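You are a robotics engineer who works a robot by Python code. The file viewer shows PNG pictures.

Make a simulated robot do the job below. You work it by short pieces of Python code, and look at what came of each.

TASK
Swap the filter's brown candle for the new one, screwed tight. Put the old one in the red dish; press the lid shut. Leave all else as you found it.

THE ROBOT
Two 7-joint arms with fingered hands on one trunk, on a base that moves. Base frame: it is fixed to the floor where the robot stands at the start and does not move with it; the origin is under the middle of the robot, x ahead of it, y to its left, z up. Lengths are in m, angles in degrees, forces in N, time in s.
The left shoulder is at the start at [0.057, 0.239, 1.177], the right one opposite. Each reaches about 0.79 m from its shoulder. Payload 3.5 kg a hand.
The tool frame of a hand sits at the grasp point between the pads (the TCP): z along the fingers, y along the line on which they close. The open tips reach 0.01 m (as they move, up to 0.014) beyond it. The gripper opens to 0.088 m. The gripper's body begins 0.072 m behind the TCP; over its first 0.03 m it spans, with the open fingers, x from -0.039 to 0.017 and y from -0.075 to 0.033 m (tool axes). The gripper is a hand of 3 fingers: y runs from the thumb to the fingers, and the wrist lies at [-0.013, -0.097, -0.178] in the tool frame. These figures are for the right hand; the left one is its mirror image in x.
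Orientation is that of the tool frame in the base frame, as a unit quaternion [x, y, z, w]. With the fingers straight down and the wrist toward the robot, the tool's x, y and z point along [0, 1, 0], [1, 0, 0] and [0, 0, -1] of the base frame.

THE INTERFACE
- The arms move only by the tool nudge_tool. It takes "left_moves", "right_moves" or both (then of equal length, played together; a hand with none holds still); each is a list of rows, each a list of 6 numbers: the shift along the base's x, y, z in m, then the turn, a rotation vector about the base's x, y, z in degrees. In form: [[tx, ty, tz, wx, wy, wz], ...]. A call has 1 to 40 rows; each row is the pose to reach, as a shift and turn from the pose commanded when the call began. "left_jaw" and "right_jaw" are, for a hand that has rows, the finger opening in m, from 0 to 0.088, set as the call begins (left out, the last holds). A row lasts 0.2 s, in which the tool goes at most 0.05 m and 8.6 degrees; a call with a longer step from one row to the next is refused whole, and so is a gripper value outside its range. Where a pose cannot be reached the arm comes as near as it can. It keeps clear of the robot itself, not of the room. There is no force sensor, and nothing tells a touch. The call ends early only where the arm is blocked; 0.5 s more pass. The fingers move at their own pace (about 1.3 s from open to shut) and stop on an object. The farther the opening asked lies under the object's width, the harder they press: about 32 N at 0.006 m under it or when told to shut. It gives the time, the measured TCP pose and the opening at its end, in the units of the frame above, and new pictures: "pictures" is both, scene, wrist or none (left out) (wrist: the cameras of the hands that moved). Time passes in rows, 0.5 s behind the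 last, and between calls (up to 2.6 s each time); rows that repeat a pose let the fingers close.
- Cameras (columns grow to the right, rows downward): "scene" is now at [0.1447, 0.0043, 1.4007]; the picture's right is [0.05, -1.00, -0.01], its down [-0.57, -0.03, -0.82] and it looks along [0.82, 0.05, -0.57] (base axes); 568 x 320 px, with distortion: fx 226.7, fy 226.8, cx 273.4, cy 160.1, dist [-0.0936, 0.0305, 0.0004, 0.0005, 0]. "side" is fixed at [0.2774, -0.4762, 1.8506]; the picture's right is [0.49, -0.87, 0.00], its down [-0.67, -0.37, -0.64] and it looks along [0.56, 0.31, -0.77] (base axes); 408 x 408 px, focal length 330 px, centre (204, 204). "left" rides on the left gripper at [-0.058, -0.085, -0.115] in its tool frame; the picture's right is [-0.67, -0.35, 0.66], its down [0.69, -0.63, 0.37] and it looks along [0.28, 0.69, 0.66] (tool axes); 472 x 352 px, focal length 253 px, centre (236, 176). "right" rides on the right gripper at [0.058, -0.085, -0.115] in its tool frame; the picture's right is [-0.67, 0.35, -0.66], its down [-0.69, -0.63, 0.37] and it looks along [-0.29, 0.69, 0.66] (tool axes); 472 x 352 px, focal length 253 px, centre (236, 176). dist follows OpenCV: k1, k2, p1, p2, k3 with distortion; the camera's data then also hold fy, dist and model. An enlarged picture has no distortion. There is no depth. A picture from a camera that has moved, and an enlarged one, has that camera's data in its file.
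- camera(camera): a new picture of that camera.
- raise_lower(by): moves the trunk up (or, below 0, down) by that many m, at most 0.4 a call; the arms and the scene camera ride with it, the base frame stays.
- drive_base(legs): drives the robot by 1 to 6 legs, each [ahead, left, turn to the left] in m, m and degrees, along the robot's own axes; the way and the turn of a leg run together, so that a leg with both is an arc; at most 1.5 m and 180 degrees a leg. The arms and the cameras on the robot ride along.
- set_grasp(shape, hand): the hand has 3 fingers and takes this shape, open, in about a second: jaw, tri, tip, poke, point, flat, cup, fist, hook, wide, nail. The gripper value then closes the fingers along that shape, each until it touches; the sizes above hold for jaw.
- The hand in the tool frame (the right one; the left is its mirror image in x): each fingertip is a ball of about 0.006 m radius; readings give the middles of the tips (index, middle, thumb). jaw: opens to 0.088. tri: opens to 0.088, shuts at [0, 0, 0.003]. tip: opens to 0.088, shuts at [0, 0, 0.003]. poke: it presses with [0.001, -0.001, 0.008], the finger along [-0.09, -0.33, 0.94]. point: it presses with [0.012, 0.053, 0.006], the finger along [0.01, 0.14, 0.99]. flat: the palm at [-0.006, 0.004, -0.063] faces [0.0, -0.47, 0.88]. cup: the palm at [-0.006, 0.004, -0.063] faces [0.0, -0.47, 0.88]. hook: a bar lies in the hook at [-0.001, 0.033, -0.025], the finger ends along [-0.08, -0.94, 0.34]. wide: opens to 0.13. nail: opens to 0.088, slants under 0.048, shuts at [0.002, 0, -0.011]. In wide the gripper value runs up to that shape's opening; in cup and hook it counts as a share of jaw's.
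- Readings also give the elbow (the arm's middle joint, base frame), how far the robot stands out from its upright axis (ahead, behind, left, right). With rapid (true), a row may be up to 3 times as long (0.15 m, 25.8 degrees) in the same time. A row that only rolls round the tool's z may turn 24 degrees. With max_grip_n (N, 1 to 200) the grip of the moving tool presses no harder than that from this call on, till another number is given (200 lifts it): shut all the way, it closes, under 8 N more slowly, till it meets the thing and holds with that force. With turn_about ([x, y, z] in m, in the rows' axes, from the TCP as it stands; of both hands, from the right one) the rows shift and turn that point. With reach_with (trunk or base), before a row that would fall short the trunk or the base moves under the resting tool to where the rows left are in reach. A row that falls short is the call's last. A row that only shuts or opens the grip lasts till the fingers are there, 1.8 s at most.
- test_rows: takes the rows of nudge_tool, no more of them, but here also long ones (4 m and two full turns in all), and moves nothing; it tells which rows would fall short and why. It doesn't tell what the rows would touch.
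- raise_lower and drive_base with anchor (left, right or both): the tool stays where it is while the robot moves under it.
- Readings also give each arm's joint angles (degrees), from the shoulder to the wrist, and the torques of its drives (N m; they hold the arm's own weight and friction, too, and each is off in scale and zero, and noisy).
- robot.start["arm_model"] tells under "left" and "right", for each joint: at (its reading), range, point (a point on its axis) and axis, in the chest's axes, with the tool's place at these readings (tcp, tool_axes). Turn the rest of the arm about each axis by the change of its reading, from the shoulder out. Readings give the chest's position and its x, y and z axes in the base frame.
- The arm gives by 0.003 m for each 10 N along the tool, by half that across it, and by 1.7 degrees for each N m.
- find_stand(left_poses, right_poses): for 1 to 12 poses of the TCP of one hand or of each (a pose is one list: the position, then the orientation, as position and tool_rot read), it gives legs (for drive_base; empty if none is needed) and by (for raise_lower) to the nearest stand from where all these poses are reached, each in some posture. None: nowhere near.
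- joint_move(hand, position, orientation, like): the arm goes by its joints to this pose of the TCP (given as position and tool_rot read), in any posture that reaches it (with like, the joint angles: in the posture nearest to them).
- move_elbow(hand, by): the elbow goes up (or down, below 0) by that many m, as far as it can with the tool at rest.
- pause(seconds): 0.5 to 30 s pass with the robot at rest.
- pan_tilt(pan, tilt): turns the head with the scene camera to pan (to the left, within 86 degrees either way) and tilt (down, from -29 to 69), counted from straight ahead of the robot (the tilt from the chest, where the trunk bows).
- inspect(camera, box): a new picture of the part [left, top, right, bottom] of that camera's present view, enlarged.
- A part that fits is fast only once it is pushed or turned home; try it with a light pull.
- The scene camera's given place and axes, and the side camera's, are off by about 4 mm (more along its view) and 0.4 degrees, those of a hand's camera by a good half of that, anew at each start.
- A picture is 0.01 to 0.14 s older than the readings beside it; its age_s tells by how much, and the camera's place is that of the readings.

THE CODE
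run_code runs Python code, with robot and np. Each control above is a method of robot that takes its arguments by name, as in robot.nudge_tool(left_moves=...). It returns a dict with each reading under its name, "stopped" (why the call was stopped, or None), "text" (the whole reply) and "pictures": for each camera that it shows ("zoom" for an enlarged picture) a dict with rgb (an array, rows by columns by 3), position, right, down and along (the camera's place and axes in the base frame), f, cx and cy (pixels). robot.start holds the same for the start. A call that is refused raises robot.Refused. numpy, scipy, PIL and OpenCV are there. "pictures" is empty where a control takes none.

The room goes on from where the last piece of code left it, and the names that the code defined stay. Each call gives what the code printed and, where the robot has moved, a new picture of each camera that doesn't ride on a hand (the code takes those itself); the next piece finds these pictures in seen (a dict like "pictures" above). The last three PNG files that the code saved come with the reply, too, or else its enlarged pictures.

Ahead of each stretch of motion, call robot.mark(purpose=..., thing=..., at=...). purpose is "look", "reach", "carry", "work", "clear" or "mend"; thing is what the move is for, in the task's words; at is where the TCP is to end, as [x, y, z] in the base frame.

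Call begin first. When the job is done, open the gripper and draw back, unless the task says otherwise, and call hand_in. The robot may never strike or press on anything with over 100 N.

Request:
begin()

```text
The code runs in /workdir/runs/start0.
clock: 0.0
left_position: [0.5183, 0.2131, 1.0191]
left_tool_rot: [0.707, 0.708, 0.0, -0.002]
left_opening: 0.0876
left_shape: jaw
left_fingertips: [[-0.0056, 0.0488, 0.0019], [0.0093, 0.0505, 0.0033], [-0.0001, -0.0505, 0.0014]]
left_joint angles: [44.5, 11.8, 4.9, 115.6, 75.0, -156.3, 77.7]
left_joint torques: [9.07, 3.37, 0.65, 2.8, 0.1, 0.17, 0.05]
left_elbow: [0.2668, 0.2715, 0.9625]
right_position: [0.449, -0.2219, 1.1497]
right_tool_rot: [0.708, 0.707, 0.0, -0.001]
right_opening: 0.0876
right_shape: jaw
right_fingertips: [[0.0054, 0.0492, 0.0021], [-0.0091, 0.0501, 0.0033], [0.0005, -0.0499, 0.001]]
right_joint angles: [83.3, 80.3, -45.2, 126.3, -136.2, 108.8, -149.5]
right_joint torques: [8.72, 3.75, 4.49, -1.59, -0.31, -0.2, 0.14]
right_elbow: [0.2301, -0.4813, 1.2439]
trunk travel left (down, up): [-0.252, 0.203]
robot x, y, heading: [0.0002, -0.0024, -0.2]
stands out: [0.582, 0.249, 0.324, 0.547]
chest position: [0.0065, -0.0003, 1.1758]
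chest axes: [[0.9937, 0.0001, -0.1124], [0.0, 1.0, 0.0006], [0.1124, -0.0006, 0.9937]]
head pan, tilt: [3.1, 28.3]
at 0 s; pictures: scene, side
```

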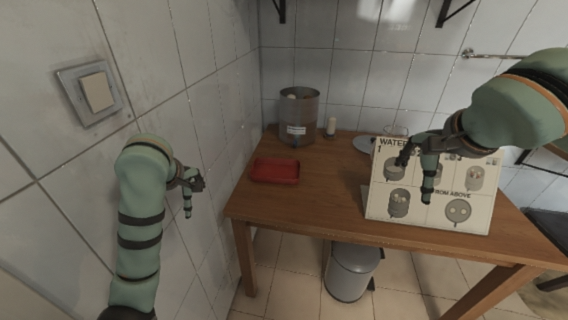

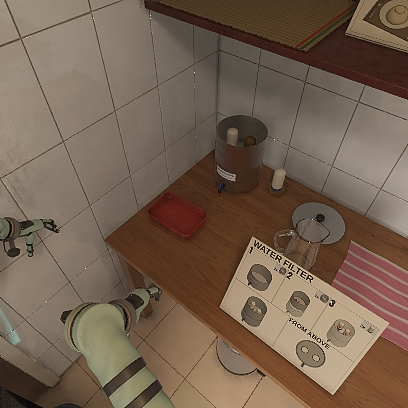

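```python
from PIL import Image
import json
def save(p,name,scale=1):
    im=Image.fromarray(np.asarray(p['rgb']).astype('uint8'))
    if scale!=1: im=im.resize((int(im.width*scale),int(im.height*scale)),Image.LANCZOS)
    im.save(name)
print(robot.start.keys())
for k,v in robot.start['pictures'].items(): print(k,{a:b for a,b in v.items() if a!='rgb'})
print(robot.start['arm_model'])
z1=robot.inspect(camera='side',box=[215,230,395,400])
save(z1['pictures']['zoom'],'a.png')
z2=robot.inspect(camera='side',box=[200,105,300,205])
save(z2['pictures']['zoom'],'b.png')
z3=robot.inspect(camera='scene',box=[355,125,510,245])
save(z3['pictures']['zoom'],'c.png')
print(z1['text'])
print({a:b for a,b in z1['pictures']['zoom'].items() if a!='rgb'})
```

```text
dict_keys(['stopped', 'text', 'clock', 'left_position', 'left_tool_rot', 'left_opening', 'left_shape', 'left_fingertips', 'left_joint angles', 'left_joint torques', 'left_elbow', 'right_position', 'right_tool_rot', 'right_opening', 'right_shape', 'right_fingertips', 'right_joint angles', 'right_joint torques', 'right_elbow', 'trunk travel left (down, up)', 'robot x, y, heading', 'stands out', 'chest position', 'chest axes', 'head pan, tilt', 'pictures', 'arm_model'])
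scene {'position': array([0.1447, 0.0043, 1.4007]), 'right': array([ 0.0544, -0.9985, -0.0067]), 'down': array([-0.5698, -0.0255, -0.8214]), 'along': array([ 0.82  ,  0.0485, -0.5703]), 'f': 226.7, 'cx': 273.4, 'cy': 160.1, 'fy': 226.8, 'dist': array([-0.0936,  0.0305,  0.0004,  0.0005,  0.    ]), 'model': 'radial', 'age_s': 0.042}
right {'position': array([ 0.3613, -0.1643,  1.2646]), 'right': array([ 0.3502, -0.6704,  0.6542]), 'down': array([-0.6297, -0.6855, -0.3654]), 'along': array([ 0.6934, -0.284 , -0.6622]), 'f': 253.4, 'cx': 236.0, 'cy': 176.0, 'age_s': 0.046}
left {'position': array([0.4311, 0.1538, 1.1329]), 'right': array([-0.3484, -0.6678, -0.6578]), 'down': array([-0.6302,  0.6864, -0.3629]), 'along': array([ 0.6939,  0.2881, -0.66  ]), 'f': 253.4, 'cx': 236.0, 'cy': 176.0, 'age_s': 0.025}
side {'position': array([ 0.2774, -0.4762,  1.8506]), 'right': array([ 0.4888, -0.8724,  0.    ]), 'down': array([-0.6685, -0.3746, -0.6425]), 'along': array([ 0.5605,  0.3141, -0.7663]), 'f': 330.0, 'cx': 204.0, 'cy': 204.0, 'age_s': 0.023}
{'left': {'at': [44.54, 11.84, 4.91, 115.6, 74.99, -156.29, 77.68], 'range': [[-66.0, 170.0], [-23.0, 147.0], [-147.0, 147.0], [2.0, 144.0], [-164.0, 164.0], [-164.0, 164.0], [-172.0, 172.0]], 'point': [[0.0365, 0.1737, 0.0008], [0.0505, 0.2394, 0.0063], [0.1138, 0.2503, -0.0573], [0.282, 0.272, -0.1856], [0.3404, 0.2587, -0.1107], [0.4066, 0.227, 0.0693], [0.4445, 0.2271, 0.0294]], 'axis': [[0.0008, -0.9555, -0.295], [0.7108, -0.207, 0.6723], [-0.7004, -0.1203, 0.7035], [-0.0037, -0.9851, -0.1721], [-0.341, 0.163, -0.9258], [-0.9576, -0.1856, -0.2202], [-0.6888, -0.0008, 0.7249]], 'slides': [False, False, False, False, False, False, False], 'tcp': [0.5232, 0.2145, -0.0963], 'tool_axes': [[-0.001, 1.0, 0.0002], [0.9935, 0.001, 0.1139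], [0.1139, 0.0003, -0.9935]]}, 'right': {'at': [83.33, 80.29, -45.21, 126.3, -136.24, 108.84, -149.47], 'range': [[-66.0, 170.0], [-23.0, 147.0], [-147.0, 147.0], [2.0, 144.0], [-164.0, 164.0], [-164.0, 164.0], [-172.0, 172.0]], 'point': [[0.0365, -0.1723, 0.001], [0.0562, -0.2345, 0.0179], [0.0968, -0.3129, 0.0374], [0.2118, -0.4815, 0.0973], [0.2624, -0.41, 0.1365], [0.3218, -0.2331, 0.1909], [0.3597, -0.2331, 0.151]], 'axis': [[-0.0009, -0.9552, 0.2961], [-0.1135, -0.2941, -0.949], [0.4487, -0.8674, 0.2151], [-0.544, -0.0741, 0.8358], [0.3059, 0.91, 0.2798], [0.0251, 0.7458, -0.6657], [0.6887, 0.0002, -0.7251]], 'slides': [False, False, False, False, False, False, False], 'tcp': [0.4383, -0.2204, 0.0252], 'tool_axes': [[-0.0005, 1.0, -0.0001], [0.9935, 0.0005, 0.1136], [0.1136, -0.0001, -0.9935]]}}
2.27 times; it has an f, cx and cy of its own
{'position': array([ 0.2774, -0.4762,  1.8506]), 'right': array([ 0.4888, -0.8724,  0.    ]), 'down': array([-0.6685, -0.3746, -0.6425]), 'along': array([ 0.5605,  0.3141, -0.7663]), 'f': 748.0, 'cx': -24.9, 'cy': -47.6, 'age_s': 0.023}
at 0 s; pictures: a.png, b.png, c.png
```

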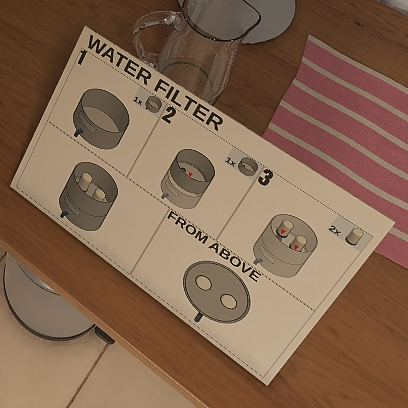

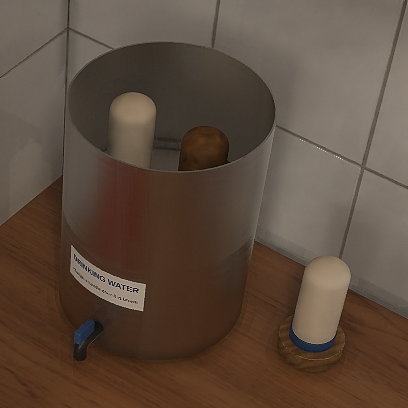

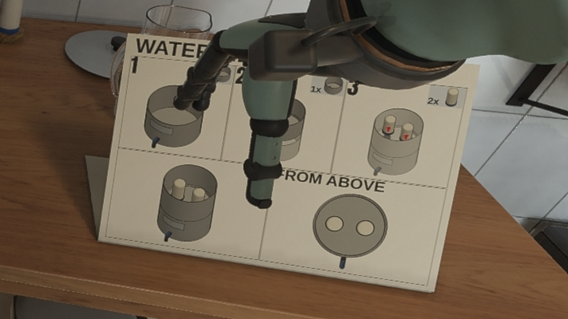

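```python
def zoom(cam,box,name=None):
    z=robot.inspect(camera=cam,box=box)['pictures']['zoom']
    if name: save(z,name,2)
    return z
Z={}
Z['sc_f']=zoom('scene',[265,80,355,155],'a.png')
Z['sd_l']=zoom('side',[270,190,360,280],'b.png')
Z['sc_l']=zoom('scene',[325,110,430,175],'c.png')
for k,z in Z.items(): print(k,z['rgb'].shape,z['f'],z['cx'],z['cy'])
```

```text
sc_f (319, 568, 3) 941.3 128.4 340.1
sd_l (408, 408, 3) 1496.0 -299.2 63.5
sc_l (319, 568, 3) 1066.3 -222.8 246.5
at 0 s; pictures: a.png, b.png, c.png
```

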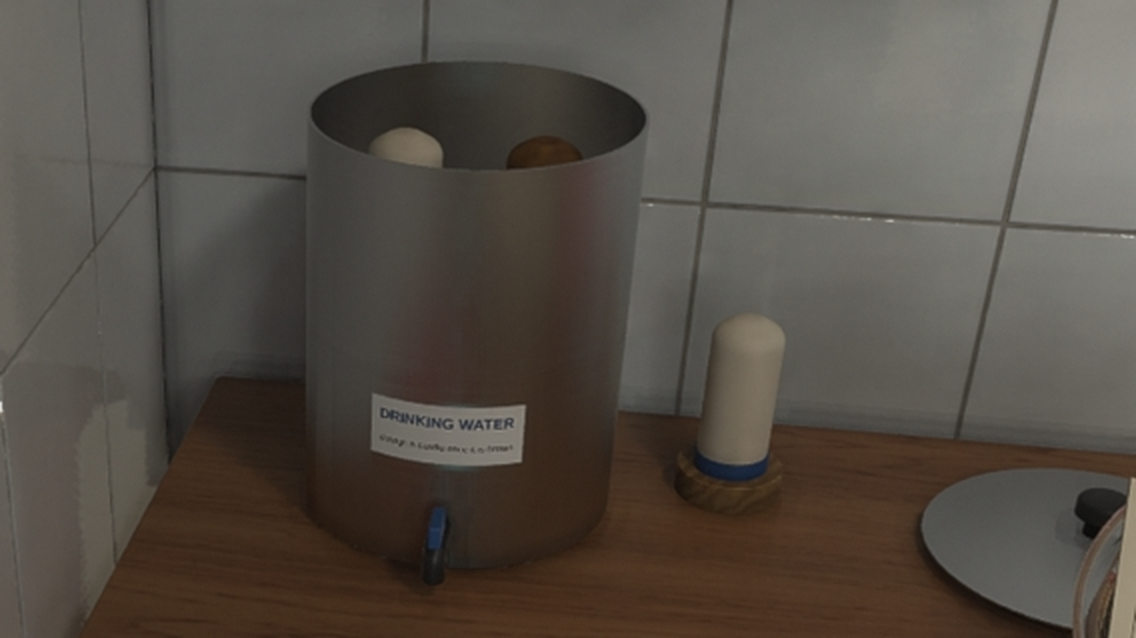

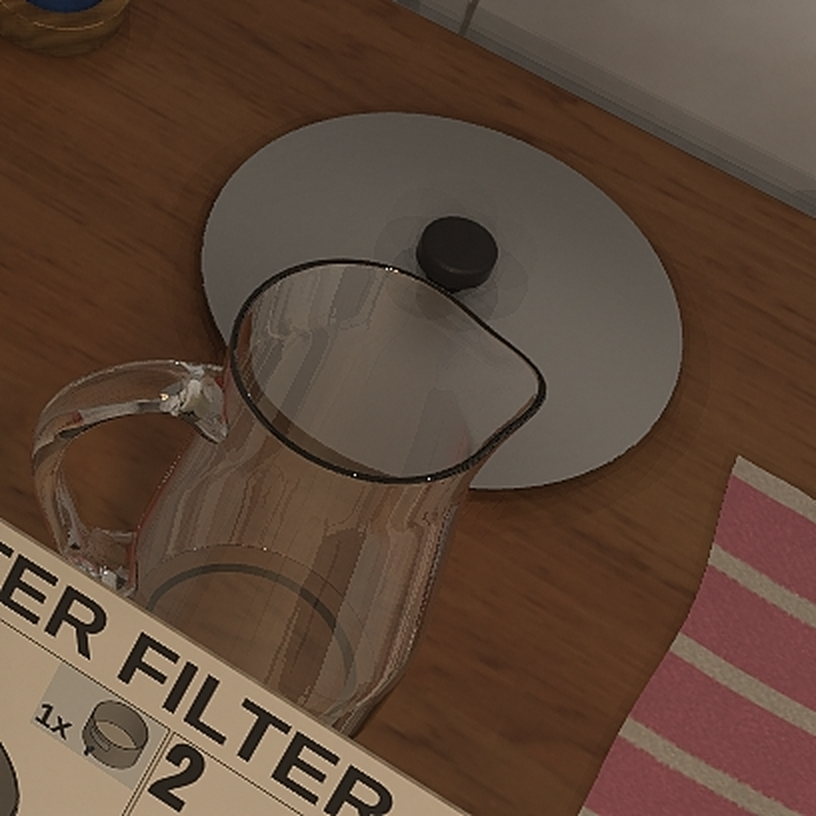

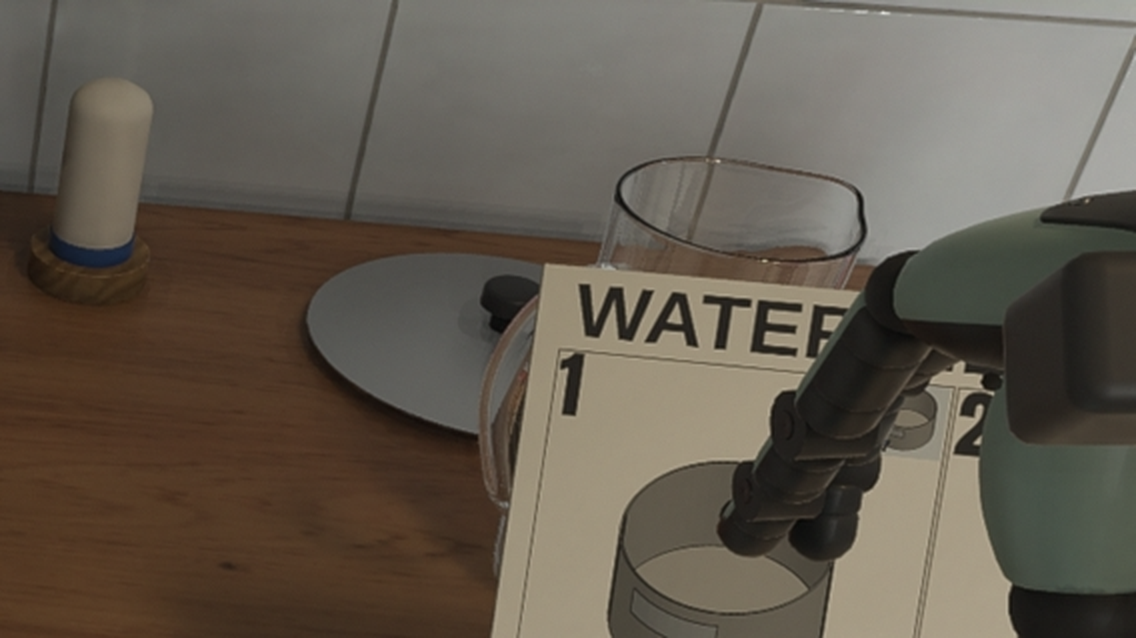

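```python
Z['card1']=zoom('side',[280,280,380,380],'a.png')
pl=robot.camera(camera='left')['pictures']['left']; save(pl,'b.png',2)
pr=robot.camera(camera='right')['pictures']['right']; save(pr,'c.png',2)
```

```text
at 0 s; pictures: a.png, b.png, c.png
```

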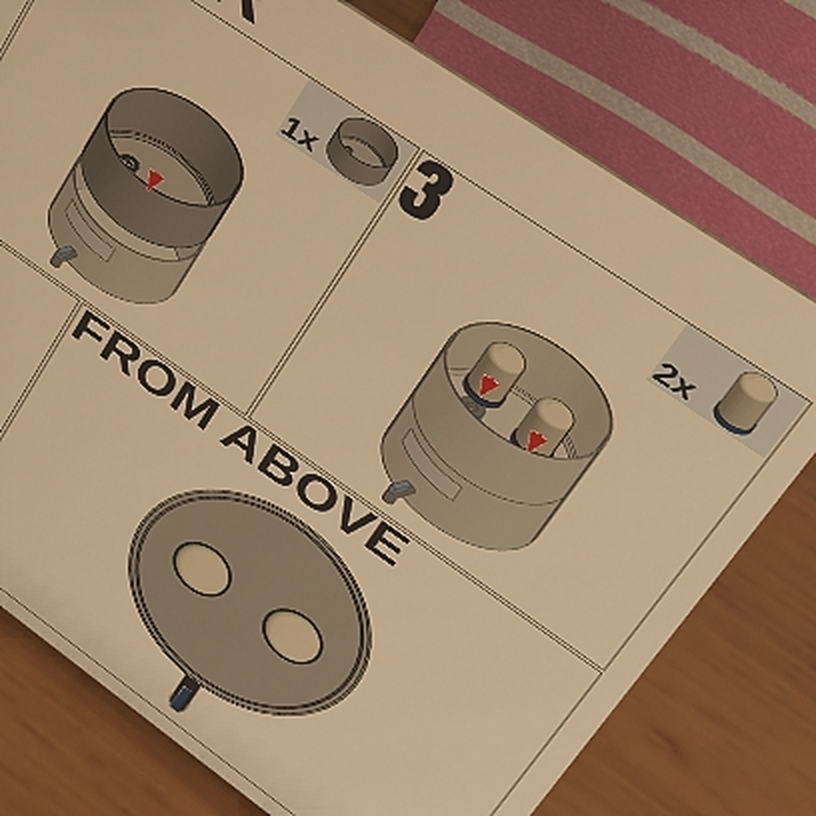

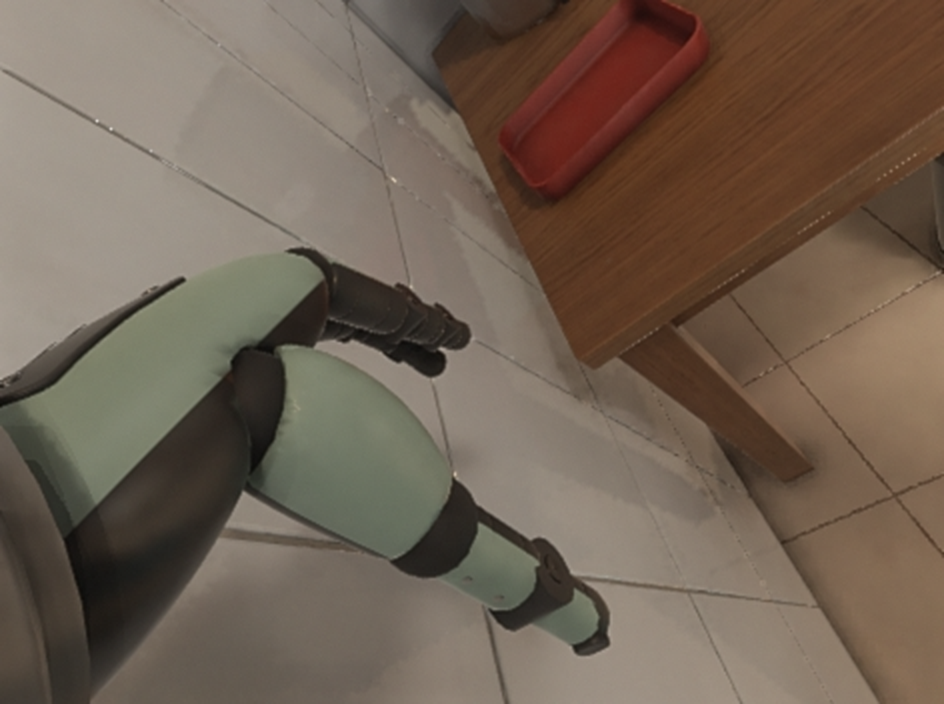

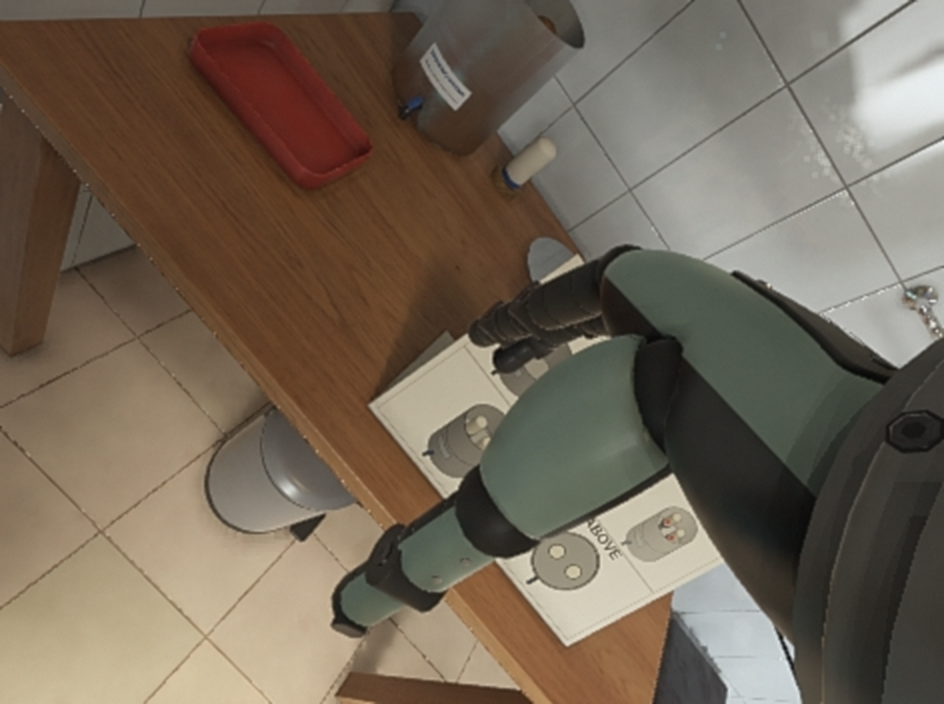

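```python
import cv2
from scipy.spatial.transform import Rotation as Rot
from scipy.optimize import least_squares
def ray(p,u,v):
    if 'dist' in p and p.get('dist') is not None and np.any(p['dist']):
        K=np.array([[p['f'],0,p['cx']],[0,p.get('fy',p['f']),p['cy']],[0,0,1.]])
        x,y=cv2.undistortPoints(np.array([[[u,v]]],float),K,np.array(p['dist'],float))[0,0]
    else:
        x,y=(u-p['cx'])/p['f'],(v-p['cy'])/p['f']
    d=np.array(p['along'])+x*np.array(p['right'])+y*np.array(p['down'])
    return np.array(p['position'],float),d/np.linalg.norm(d)
def proj(p,X):
    X=np.atleast_2d(X)-np.array(p['position'])
    x=X@np.array(p['right']);y=X@np.array(p['down']);z=X@np.array(p['along'])
    x=x/z;y=y/z
    if 'dist' in p and p.get('dist') is not None and np.any(p['dist']):
        k1,k2,p1,p2,k3=p['dist'];r2=x*x+y*y;s=1+k1*r2+k2*r2**2+k3*r2**3
        x,y=x*s+2*p1*x*y+p2*(r2+2*x*x),y*s+p1*(r2+2*y*y)+2*p2*x*y
    return np.stack([p['f']*x+p['cx'],p.get('fy',p['f'])*y+p['cy']],1)
def tri(*rays):
    A=np.zeros((3,3));b=np.zeros(3)
    for o,d in rays:
        M=np.eye(3)-np.outer(d,d);A+=M;b+=M@o
    X=np.linalg.solve(A,b)
    return X,[round(float(np.linalg.norm(np.cross(X-o,d))),4) for o,d in rays]
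def onz(r,z):
    o,d=r;return o+d*(z-o[2])/d[2]
def r2(p,u,v,s=2): return ray(p,(u+.5)/s-.5,(v+.5)/s-.5)
np.set_printoptions(precision=4,suppress=True)
Z['sd_f']=zoom('side',[205,108,295,198],'a.png')
Z['r_f']=zoom('right',[180,0,310,105],'b.png')
Z['sd_d']=zoom('side',[95,160,225,290],'c.png')
```

```text
at 0 s; pictures: a.png, b.png, c.png
```

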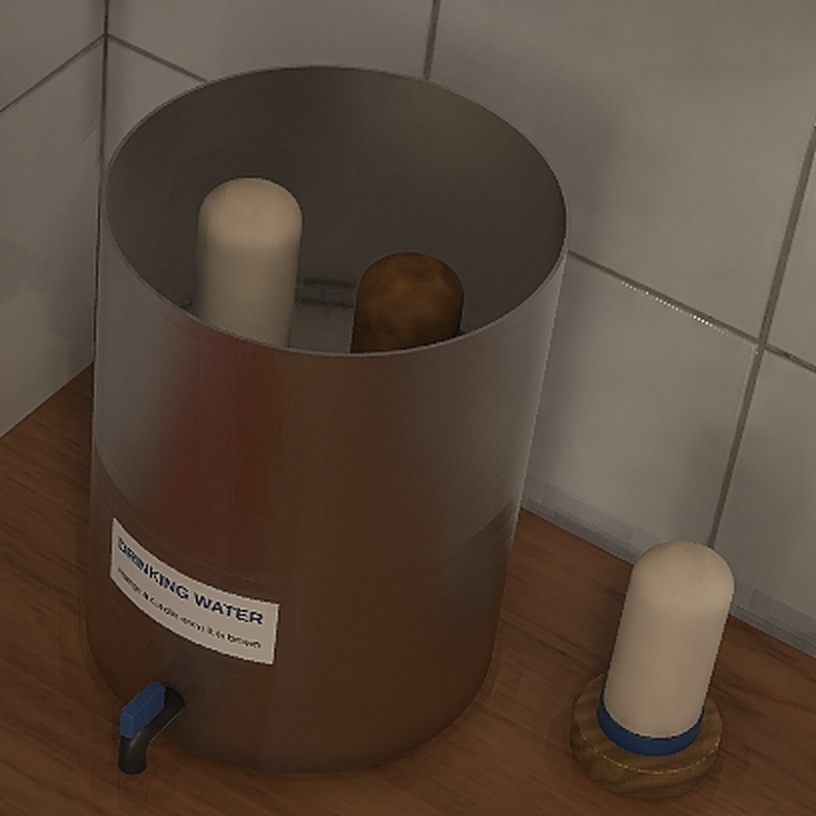

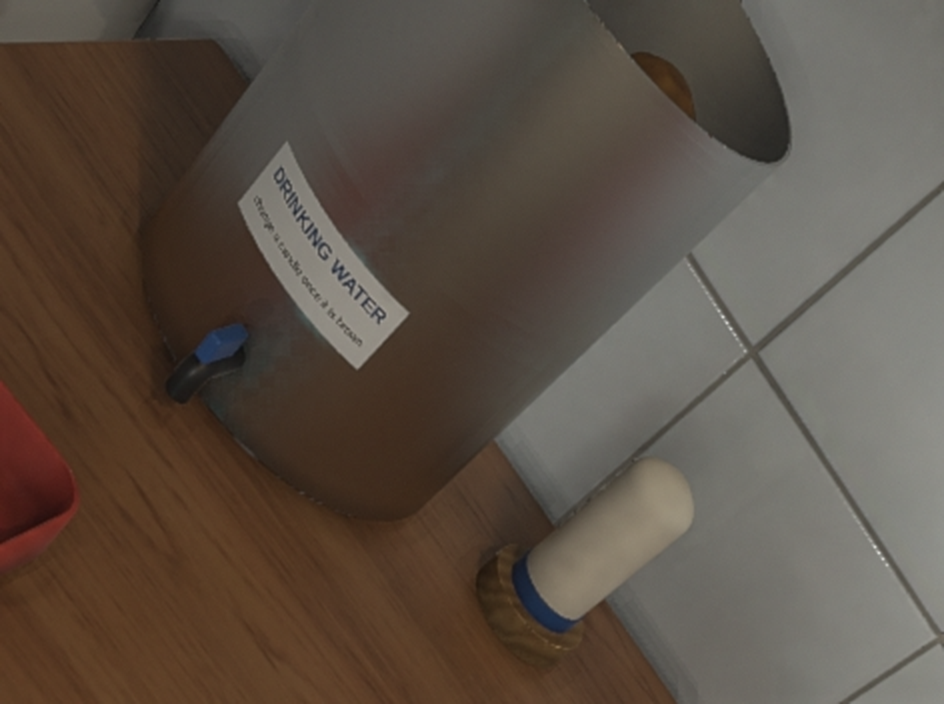

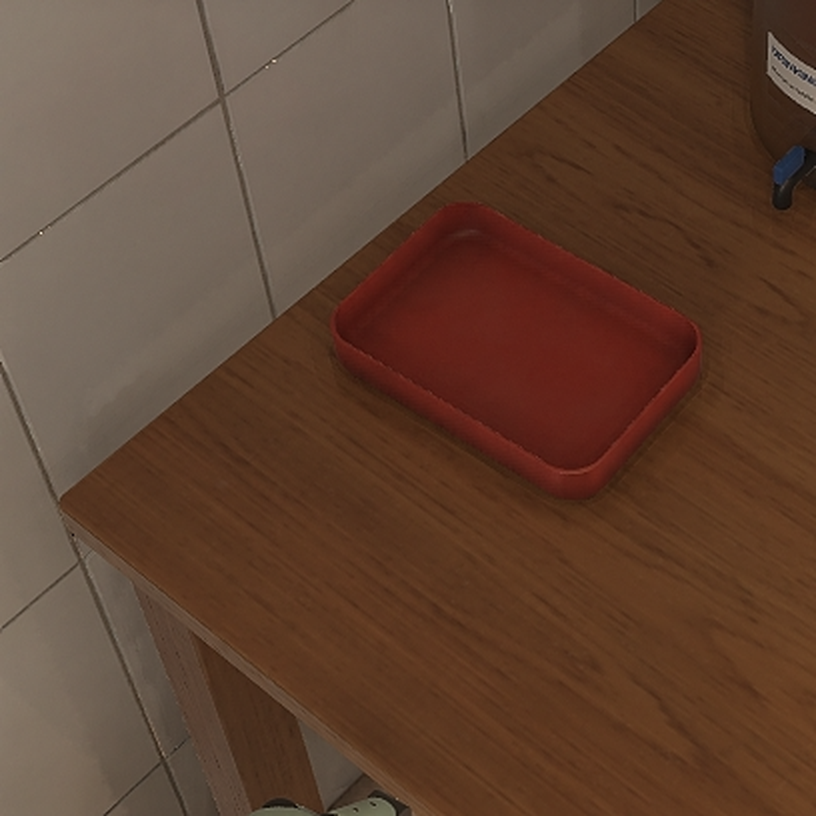

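```python
A,B,C=Z['sc_f'],Z['sd_f'],Z['r_f']
pts={
'lab_tl':[(372,393),(113,517),(287,141)],
'lab_tr':[(526,405),(279,603),(409,314)],
'lab_br':[(522,462),(274,664),(358,370)],
'lab_bl':[(371,449),(110,573),(238,203)],
'new_sph':[(749,349),(683,591),(654,499)],
}
for k,v in pts.items(): print(k,tri(*[r2(p,*q) for p,q in zip((A,B,C),v)]), tri(*[r2(p,*q) for p,q in zip((A,B),v)]))
print('brown',tri(r2(A,545,172),r2(B,410,304)))
print('white',tri(r2(A,406,164),r2(B,250,229)))
print('tile corner',tri(r2(A,156,168),r2(B,105,36)))
print('tile x',tri(r2(A,704,205),r2(B,760,346),r2(C,752,352)))
print('knob',tri(r2(Z['sc_l'],512,292),r2(Z['sd_l'],457,245)))
# rim
rimA=[(309,117),(340,84),(400,66),(470,61),(550,69),(620,91),(649,121),(620,150),(560,166),(480,171),(400,165),(340,146)]
rimB=[(104,190),(140,118),(220,76),(310,65),(420,81),(520,137),(568,225),(540,295),(460,340),(350,355),(240,337),(140,274)]
def fitcirc(obs,x0):
    def res(x):
        out=[]
        for p,ps in obs:
            for q in ps:
                X=onz(r2(p,*q),x[2]);out.append(np.hypot(X[0]-x[0],X[1]-x[1])-x[3])
        return out
    s=least_squares(res,x0);return s.x,np.std(s.fun)
print('rim',fitcirc([(A,rimA),(B,rimB)],[1.2,0,1,.1]))
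Z['sc_d']=zoom('scene',[215,140,320,230],'a.png')
Z['sd_s']=zoom('side',[130,0,408,150],'b.png')
Z['sc_s']=zoom('scene',[230,0,520,100],'c.png')
```

```text
lab_tl (array([ 1.2222, -0.0112,  0.8678]), [0.0077, 0.0056, 0.0023]) (array([ 1.221 , -0.0104,  0.8692]), [0.0066, 0.0066])
lab_tr (array([ 1.2076, -0.1064,  0.8683]), [0.0076, 0.005, 0.0027]) (array([ 1.2063, -0.1055,  0.8703]), [0.0063, 0.0063])
lab_br (array([ 1.2074, -0.1069,  0.8284]), [0.0078, 0.0053, 0.0025]) (array([ 1.2062, -0.1061,  0.8303]), [0.0065, 0.0065])
lab_bl (array([ 1.2237, -0.0108,  0.8276]), [0.007, 0.0044, 0.0027]) (array([ 1.222 , -0.0101,  0.8299]), [0.0057, 0.0057])
new_sph (array([ 1.3191, -0.2634,  0.8582]), [0.0078, 0.0069, 0.0013]) (array([ 1.3198, -0.2628,  0.8577]), [0.0074, 0.0074])
brown (array([ 1.3007, -0.1155,  0.9841]), [0.0073, 0.0073])
white (array([ 1.314 , -0.0286,  0.9837]), [0.0071, 0.0071])
tile corner (array([1.5172, 0.153 , 0.9062]), [0.0077, 0.0077])
tile x (array([ 1.4439, -0.246 ,  0.9089]), [0.0103, 0.0073, 0.0033])
knob (array([ 1.2264, -0.4816,  0.797 ]), [0.0084, 0.0084])
rim (array([ 1.2901, -0.0745,  1.0288,  0.1029]), np.float64(0.006882103454942242))
at 0 s; pictures: a.png, b.png, c.png
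```

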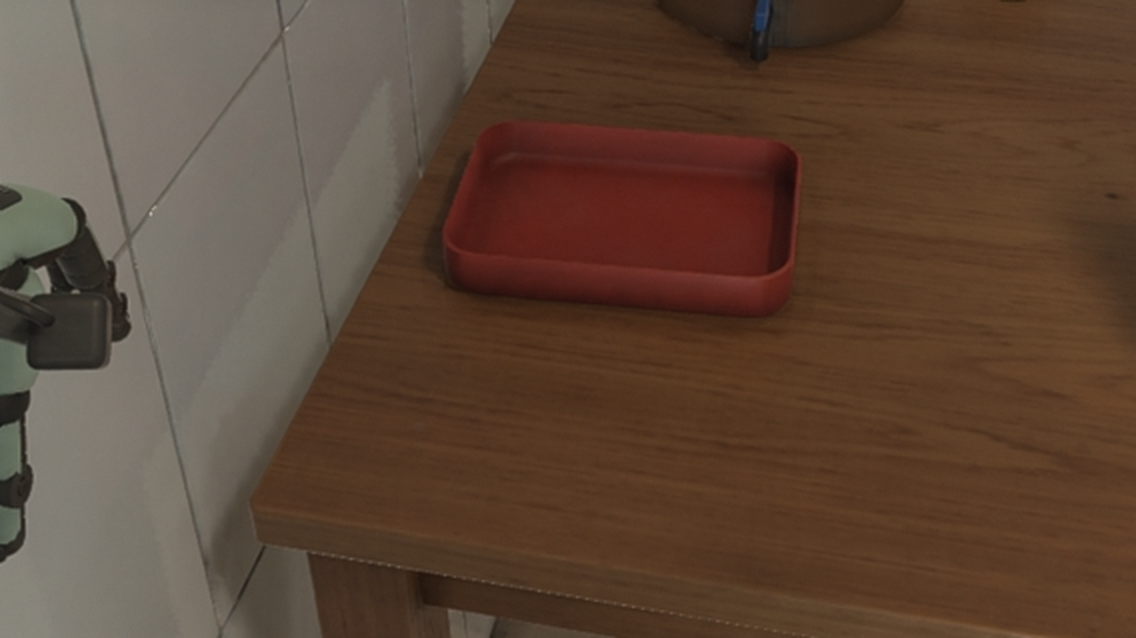

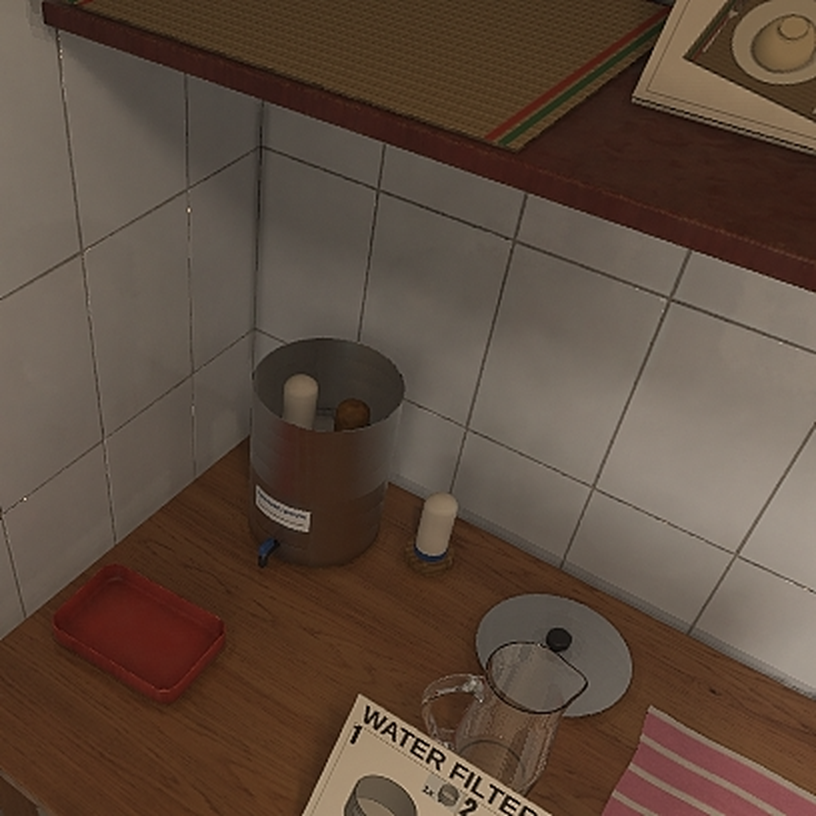

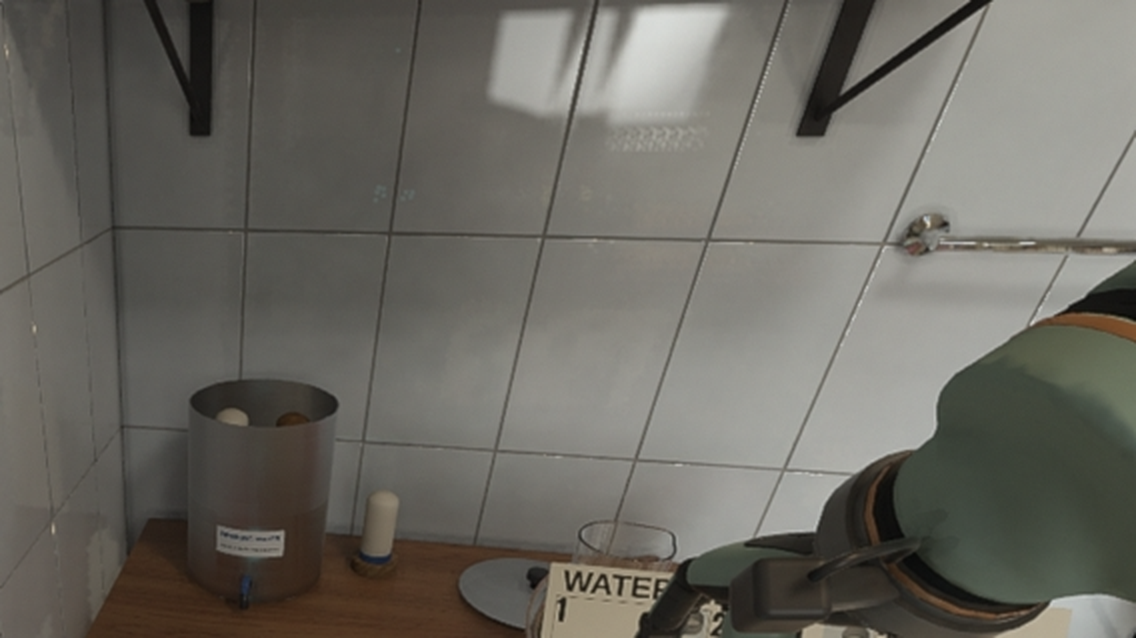

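```python
S0=robot.start['pictures']['scene'];D0=robot.start['pictures']['side']
print('table FL',tri(r2(Z['sc_d'],251,500),r2(Z['sd_d'],62,499),r2(pl,580,358)))
print('table BL',tri(r2(A,217,378),r2(C,216,40)))
print('card TL',tri(r2(Z['sc_l'],545,265),r2(Z['sd_s'],359,695)))
print('card BL',tri(ray(S0,365,218),ray(D0,220,312),r2(pr,369,405)))
print('card BR',tri(ray(S0,488,235),ray(D0,333,399),r2(pr,567,646)))
for q in [(445,240),(495,124),(795,148),(778,277)]: print('dish sc',onz(r2(Z['sc_d'],*q),0.785))
for q in [(333,328),(462,203),(700,332),(575,472)]: print('dish sd',onz(r2(Z['sd_d'],*q),0.785))
print('jug',fitcirc([(Z['sc_l'],[(616,195),(650,163),(710,156),(650,232),(710,254),(770,261)]),(Z['sd_l'],[(232,345),(265,282),(340,260),(260,420),(320,462),(400,482)])],[1.1,-.5,.95,.05]))
print('lid',fitcirc([(Z['sc_l'],[(306,320),(335,275),(420,254),(330,372),(400,413),(470,434)]),(Z['sd_l'],[(202,260),(260,155),(390,112),(540,150),(650,250),(682,350),(620,450),(500,489)])],[1.2,-.5,.77,.1]))
Z['sc_b']=zoom('scene',[200,190,568,320],'a.png')
Z['sd_b']=zoom('side',[0,150,300,408],'b.png')
Z['sc_r']=zoom('scene',[440,120,568,320],'c.png')
```

```text
table FL (array([0.7262, 0.2306, 0.7514]), [0.0052, 0.0016, 0.0046])
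table BL (array([1.5708, 0.1204, 0.7127]), [0.0016, 0.0016])
card TL (array([ 0.85  , -0.3217,  1.0184]), [0.0057, 0.0057])
card BL (array([ 0.6975, -0.3   ,  0.7592]), [0.0112, 0.0141, 0.0037])
card BR (array([ 0.6258, -0.7068,  0.7639]), [0.0115, 0.0111, 0.0039])
dish sc [0.918  0.1543 0.785 ]
dish sc [1.0481 0.1378 0.785 ]
dish sc [ 1.0283 -0.0681  0.785 ]
dish sc [ 0.8914 -0.0523  0.785 ]
dish sd [0.9053 0.1408 0.785 ]
dish sd [1.0396 0.1276 0.785 ]
dish sd [ 1.0204 -0.0713  0.785 ]
dish sd [ 0.8851 -0.0574  0.785 ]
jug (array([ 1.001 , -0.474 ,  0.9692,  0.0539]), np.float64(0.005682197194560239))
lid (array([ 1.2118, -0.4821,  0.7741,  0.1087]), np.float64(0.006976338217888852))
at 0 s; pictures: a.png, b.png, c.png
```

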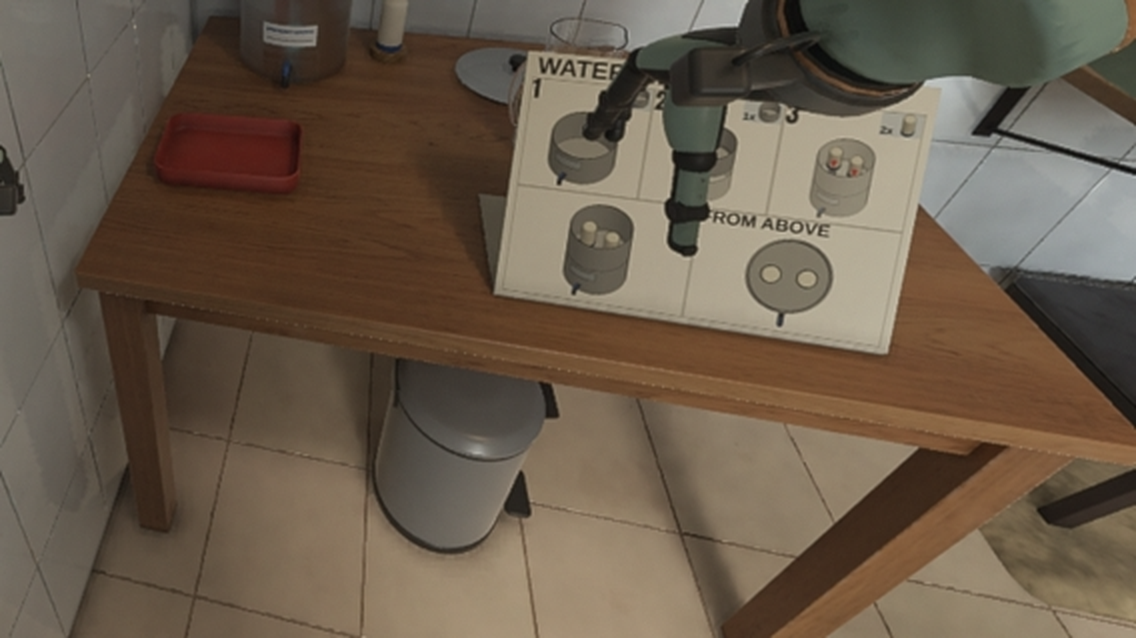

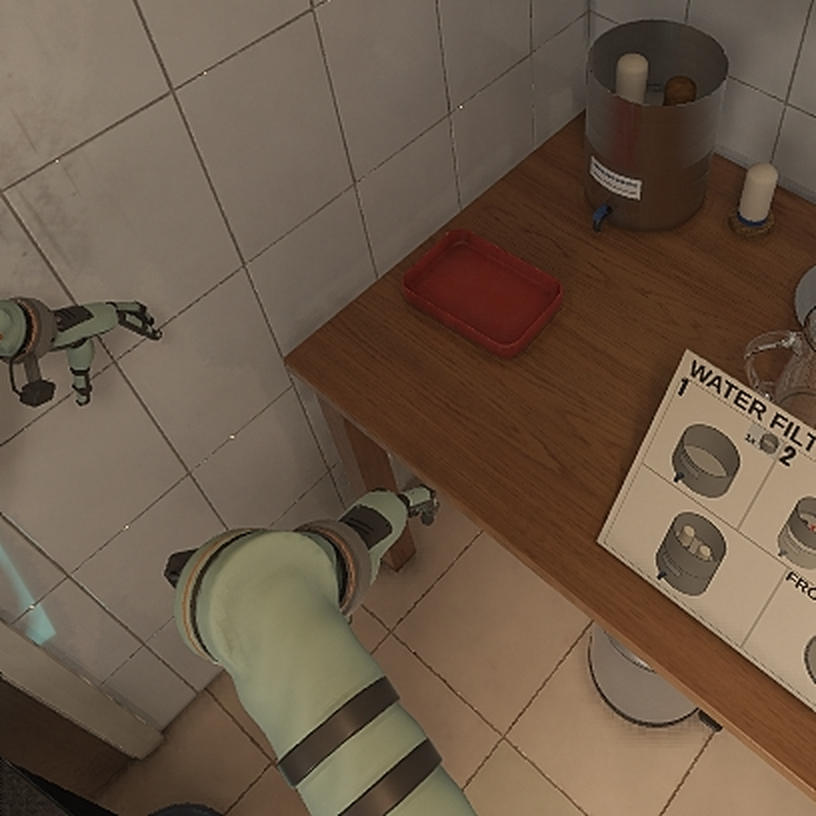

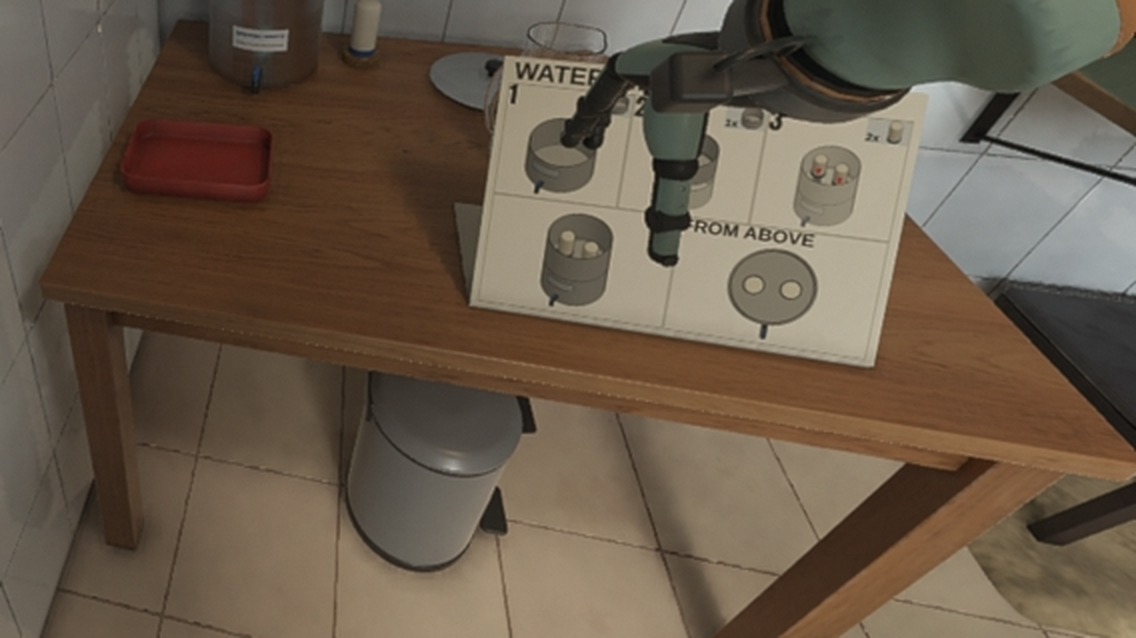

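```python
print('bin',fitcirc([(Z['sc_b'],[(374,470),(385,515),(415,546),(450,552),(485,535)]),(Z['sd_b'],[(588,650),(595,690),(625,718),(660,725),(690,715)])],[1.0,-.4,0.0,.11]))
R0=Rot.from_matrix(np.array([[0,1,0],[1,0,0],[0,0,-1.]]).T)
def Ryaw(a): return Rot.from_euler('z',a,degrees=True)*R0
def pose(p,a): return [float(x) for x in p]+[float(x) for x in Ryaw(a).as_quat()]
cb=np.array([1.29,-0.118,0.975])
for angs in ([0],[-10,40],[-30,15,60],[-45,0,45],[-30,30,90],[-60,0,60]):
    r=robot.find_stand(right_poses=[pose(cb,a) for a in angs]+[pose(cb+[0,0,0.17],angs[len(angs)//2])])
    print(angs,r['text'])
print(r.keys())
```

```text
bin (array([ 0.832 , -0.375 ,  0.036 ,  0.1218]), np.float64(0.004573406887616238))
[0] legs: [[0.45, 0.0, 0.0], [0.0, 0.0, 60.0]]
by: 0.0
[-10, 40] legs: None
by: None
[-30, 15, 60] legs: [[0.45, -0.15, 0.0], [0.0, 0.0, 60.0]]
by: -0.1
[-45, 0, 45] legs: [[0.45, -0.075, 0.0], [0.0, 0.0, 60.0]]
by: -0.1
[-30, 30, 90] legs: None
by: None
[-60, 0, 60] legs: [[0.45, -0.15, 0.0], [0.0, 0.0, 60.0]]
by: -0.1
dict_keys(['stopped', 'text', 'legs', 'by', 'pictures'])
at 0 s; pictures: scene, side
```

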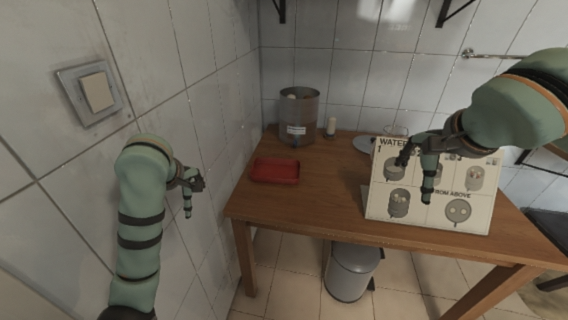

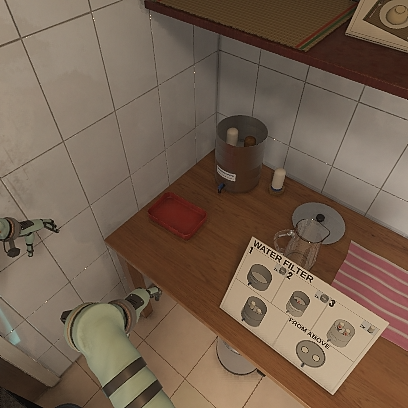

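```python
st=robot.start
def row_to(st,hand,p,R):
    p0=np.array(st[hand+'_position']);Rc=Rot.from_quat(st[hand+'_tool_rot'])
    return [float(x) for x in np.r_[np.array(p)-p0,(R*Rc.inv()).as_rotvec(degrees=True)]]
for x in (0.65,0.7,0.75,0.8,0.85,0.9,0.95,1.0):
    r=robot.test_rows(right_moves=[row_to(st,'right',[x,-0.22,0.975],R0)])
    print(x,r['text'])
print(r.keys())
```

```text
0.65 every row is in reach
right fingertips at the last pose, as now bent (base frame): [[0.697, -0.214, 0.974], [0.698, -0.228, 0.973], [0.598, -0.219, 0.975]]
0.7 every row is in reach
right fingertips at the last pose, as now bent (base frame): [[0.747, -0.214, 0.974], [0.748, -0.228, 0.973], [0.648, -0.219, 0.975]]
0.75 right hand would fall short: row 1 (row 1: joint 7 at its end (1 is at the shoulder); short by 0.011 m and 0.0 degrees; another posture of the arm reaches the last pose; with reach_with the robot looks for a place from which the rows are in reach)
right fingertips at the last pose, as now bent (base frame): [[0.797, -0.214, 0.974], [0.798, -0.228, 0.973], [0.698, -0.219, 0.975]]
0.8 right hand would fall short: row 1 (row 1: joint 7 at its end (1 is at the shoulder); short by 0.068 m and 0.0 degrees; the last pose is in reach with the trunk moved by -0.15 m; with reach_with the robot looks for a place from which the rows are in reach)
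right fingertips at the last pose, as now bent (base frame): [[0.847, -0.214, 0.974], [0.848, -0.228, 0.973], [0.748, -0.219, 0.975]]
0.85 right hand would fall short: row 1 (row 1: joint 7 at its end (1 is at the shoulder); short by 0.125 m and 0.0 degrees; no clear posture reaches the last pose from here; it does with the base 0.1 m ahead and 0.0 to the left and the trunk moved by -0.15; with reach_with the robot looks for a place from which the rows are in reach)
right fingertips at the last pose, as now bent (base frame): [[0.897, -0.214, 0.974], [0.898, -0.228, 0.973], [0.798, -0.219, 0.975]]
0.9 right hand would fall short: row 1 (row 1: joint 7 at its end (1 is at the shoulder); short by 0.176 m and 0.0 degrees; no clear posture reaches the last pose from here; it does with the base 0.2 m ahead and 0.0 to the left; with reach_with the robot looks for a place from which the rows are in reach)
right fingertips at the last pose, as now bent (base frame): [[0.947, -0.214, 0.974], [0.948, -0.228, 0.973], [0.848, -0.219, 0.975]]
0.95 right hand would fall short: row 1 (row 1: joint 7 at its end (1 is at the shoulder); short by 0.227 m and 0.0 degrees; no clear posture reaches the last pose from here; it does with the base 0.2 m ahead and 0.0 to the left and the trunk moved by -0.15; with reach_with the robot looks for a place from which the rows are in reach)
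right fingertips at the last pose, as now bent (base frame): [[0.997, -0.214, 0.974], [0.998, -0.228, 0.973], [0.898, -0.219, 0.975]]
1.0 right hand would fall short: row 1 (row 1: joint 7 at its end (1 is at the shoulder); short by 0.281 m and 0.0 degrees; no clear posture reaches the last pose from here; it does with the base 0.3 m ahead and 0.0 to the left; with reach_with the robot looks for a place from which the rows are in reach)
right fingertips at the last pose, as now bent (base frame): [[1.047, -0.214, 0.974], [1.048, -0.228, 0.973], [0.948, -0.219, 0.975]]
dict_keys(['stopped', 'text', 'right hand would fall short', 'right fingertips at the last pose, as now bent (base frame)', 'pictures'])
at 0 s; pictures: scene, side
```

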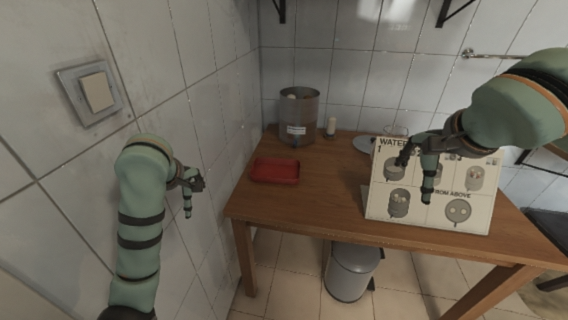

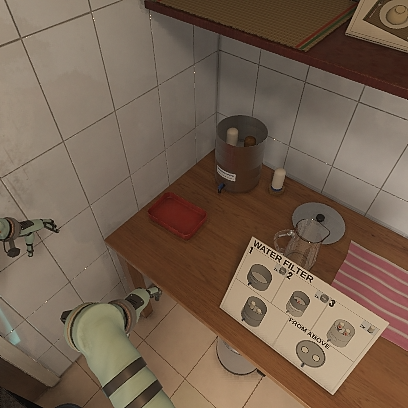

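```python
AM=robot.start['arm_model']
def fk_chest(hand,q,full=False):
    m=AM[hand];P=np.array(m['point'],float);Ax=np.array(m['axis'],float);Ax/=np.linalg.norm(Ax,axis=1)[:,None]
    dq=np.radians(np.array(q)-np.array(m['at']))
    R=np.eye(3);t=np.zeros(3);pts=[];axs=[]
    for i in range(7):
        pts.append(R@P[i]+t);axs.append(R@Ax[i])
        a=Ax[i];K=np.array([[0,-a[2],a[1]],[a[2],0,-a[0]],[-a[1],a[0],0]])
        Ri=np.eye(3)+np.sin(dq[i])*K+(1-np.cos(dq[i]))*K@K
        t=R@(P[i]-Ri@P[i])+t;R=R@Ri
    p=R@np.array(m['tcp'])+t;Rt=R@np.array(m['tool_axes']).T
    return (p,Rt,np.array(pts),np.array(axs)) if full else (p,Rt)
def chest_of(st): return np.array(st['chest position']),np.array(st['chest axes']).T
cp,cR=chest_of(st)
for h in ('left','right'):
    p,Rt,pts,axs=fk_chest(h,st[h+'_joint angles'],True);print(cp+cR@p,st[h+'_position']);print(pts@cR.T+cp)
import re
for z in (0.6,0.8,0.9,0.975,1.05,1.15):
    out=[]
    for x in np.arange(0.70,0.96,0.02):
        t=robot.test_rows(right_moves=[row_to(st,'right',[x,-0.22,z],R0)])['text']
        if 'every row' in t or 'another posture of the arm reaches' in t: out.append((round(x,2),0))
        else:
            m=re.search(r'in reach with the trunk moved by ([-\d.]+)',t)
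            if m: out.append((round(x,2),float(m.group(1))))
            else: out.append((round(x,2),None)); break
    print(z,[(float(a),b) for a,b in out])
```

```text
[0.5154 0.2141 1.021 ] [0.5183, 0.2131, 1.0191]
[[0.0429 0.1734 1.1726]
 [0.0574 0.2391 1.1765]
 [0.1131 0.25   1.1062]
 [0.2657 0.2717 0.9596]
 [0.3322 0.2583 1.0274]
 [0.4183 0.2266 1.1988]
 [0.4515 0.2267 1.1549]]
[ 0.4448 -0.2207  1.1513] [0.449, -0.2219, 1.1497]
[[ 0.0429 -0.1726  1.1726]
 [ 0.0644 -0.2348  1.1871]
 [ 0.1069 -0.3132  1.2019]
 [ 0.2278 -0.4819  1.2483]
 [ 0.2826 -0.4104  1.2816]
 [ 0.3478 -0.2336  1.3291]
 [ 0.3809 -0.2335  1.2852]]
0.6 [(0.7, -0.15), (0.72, -0.15), (0.74, -0.2), (0.76, -0.2), (0.78, -0.25), (0.8, -0.25), (0.82, -0.25), (0.84, -0.25), (0.86, -0.25), (0.88, None)]
0.8 [(0.7, 0), (0.72, -0.1), (0.74, -0.1), (0.76, -0.15), (0.78, -0.2), (0.8, -0.2), (0.82, -0.25), (0.84, -0.2), (0.86, -0.25), (0.88, None)]
0.9 [(0.7, 0), (0.72, 0), (0.74, 0), (0.76, -0.15), (0.78, -0.2), (0.8, -0.15), (0.82, -0.2), (0.84, -0.25), (0.86, None)]
0.975 [(0.7, 0), (0.72, 0), (0.74, 0), (0.76, -0.15), (0.78, -0.1), (0.8, -0.15), (0.82, None)]
1.05 [(0.7, 0), (0.72, 0), (0.74, 0), (0.76, -0.05), (0.78, -0.15), (0.8, None)]
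1.15 [(0.7, 0), (0.72, 0), (0.74, 0), (0.76, None)]
at 0 s; pictures: scene, side
```

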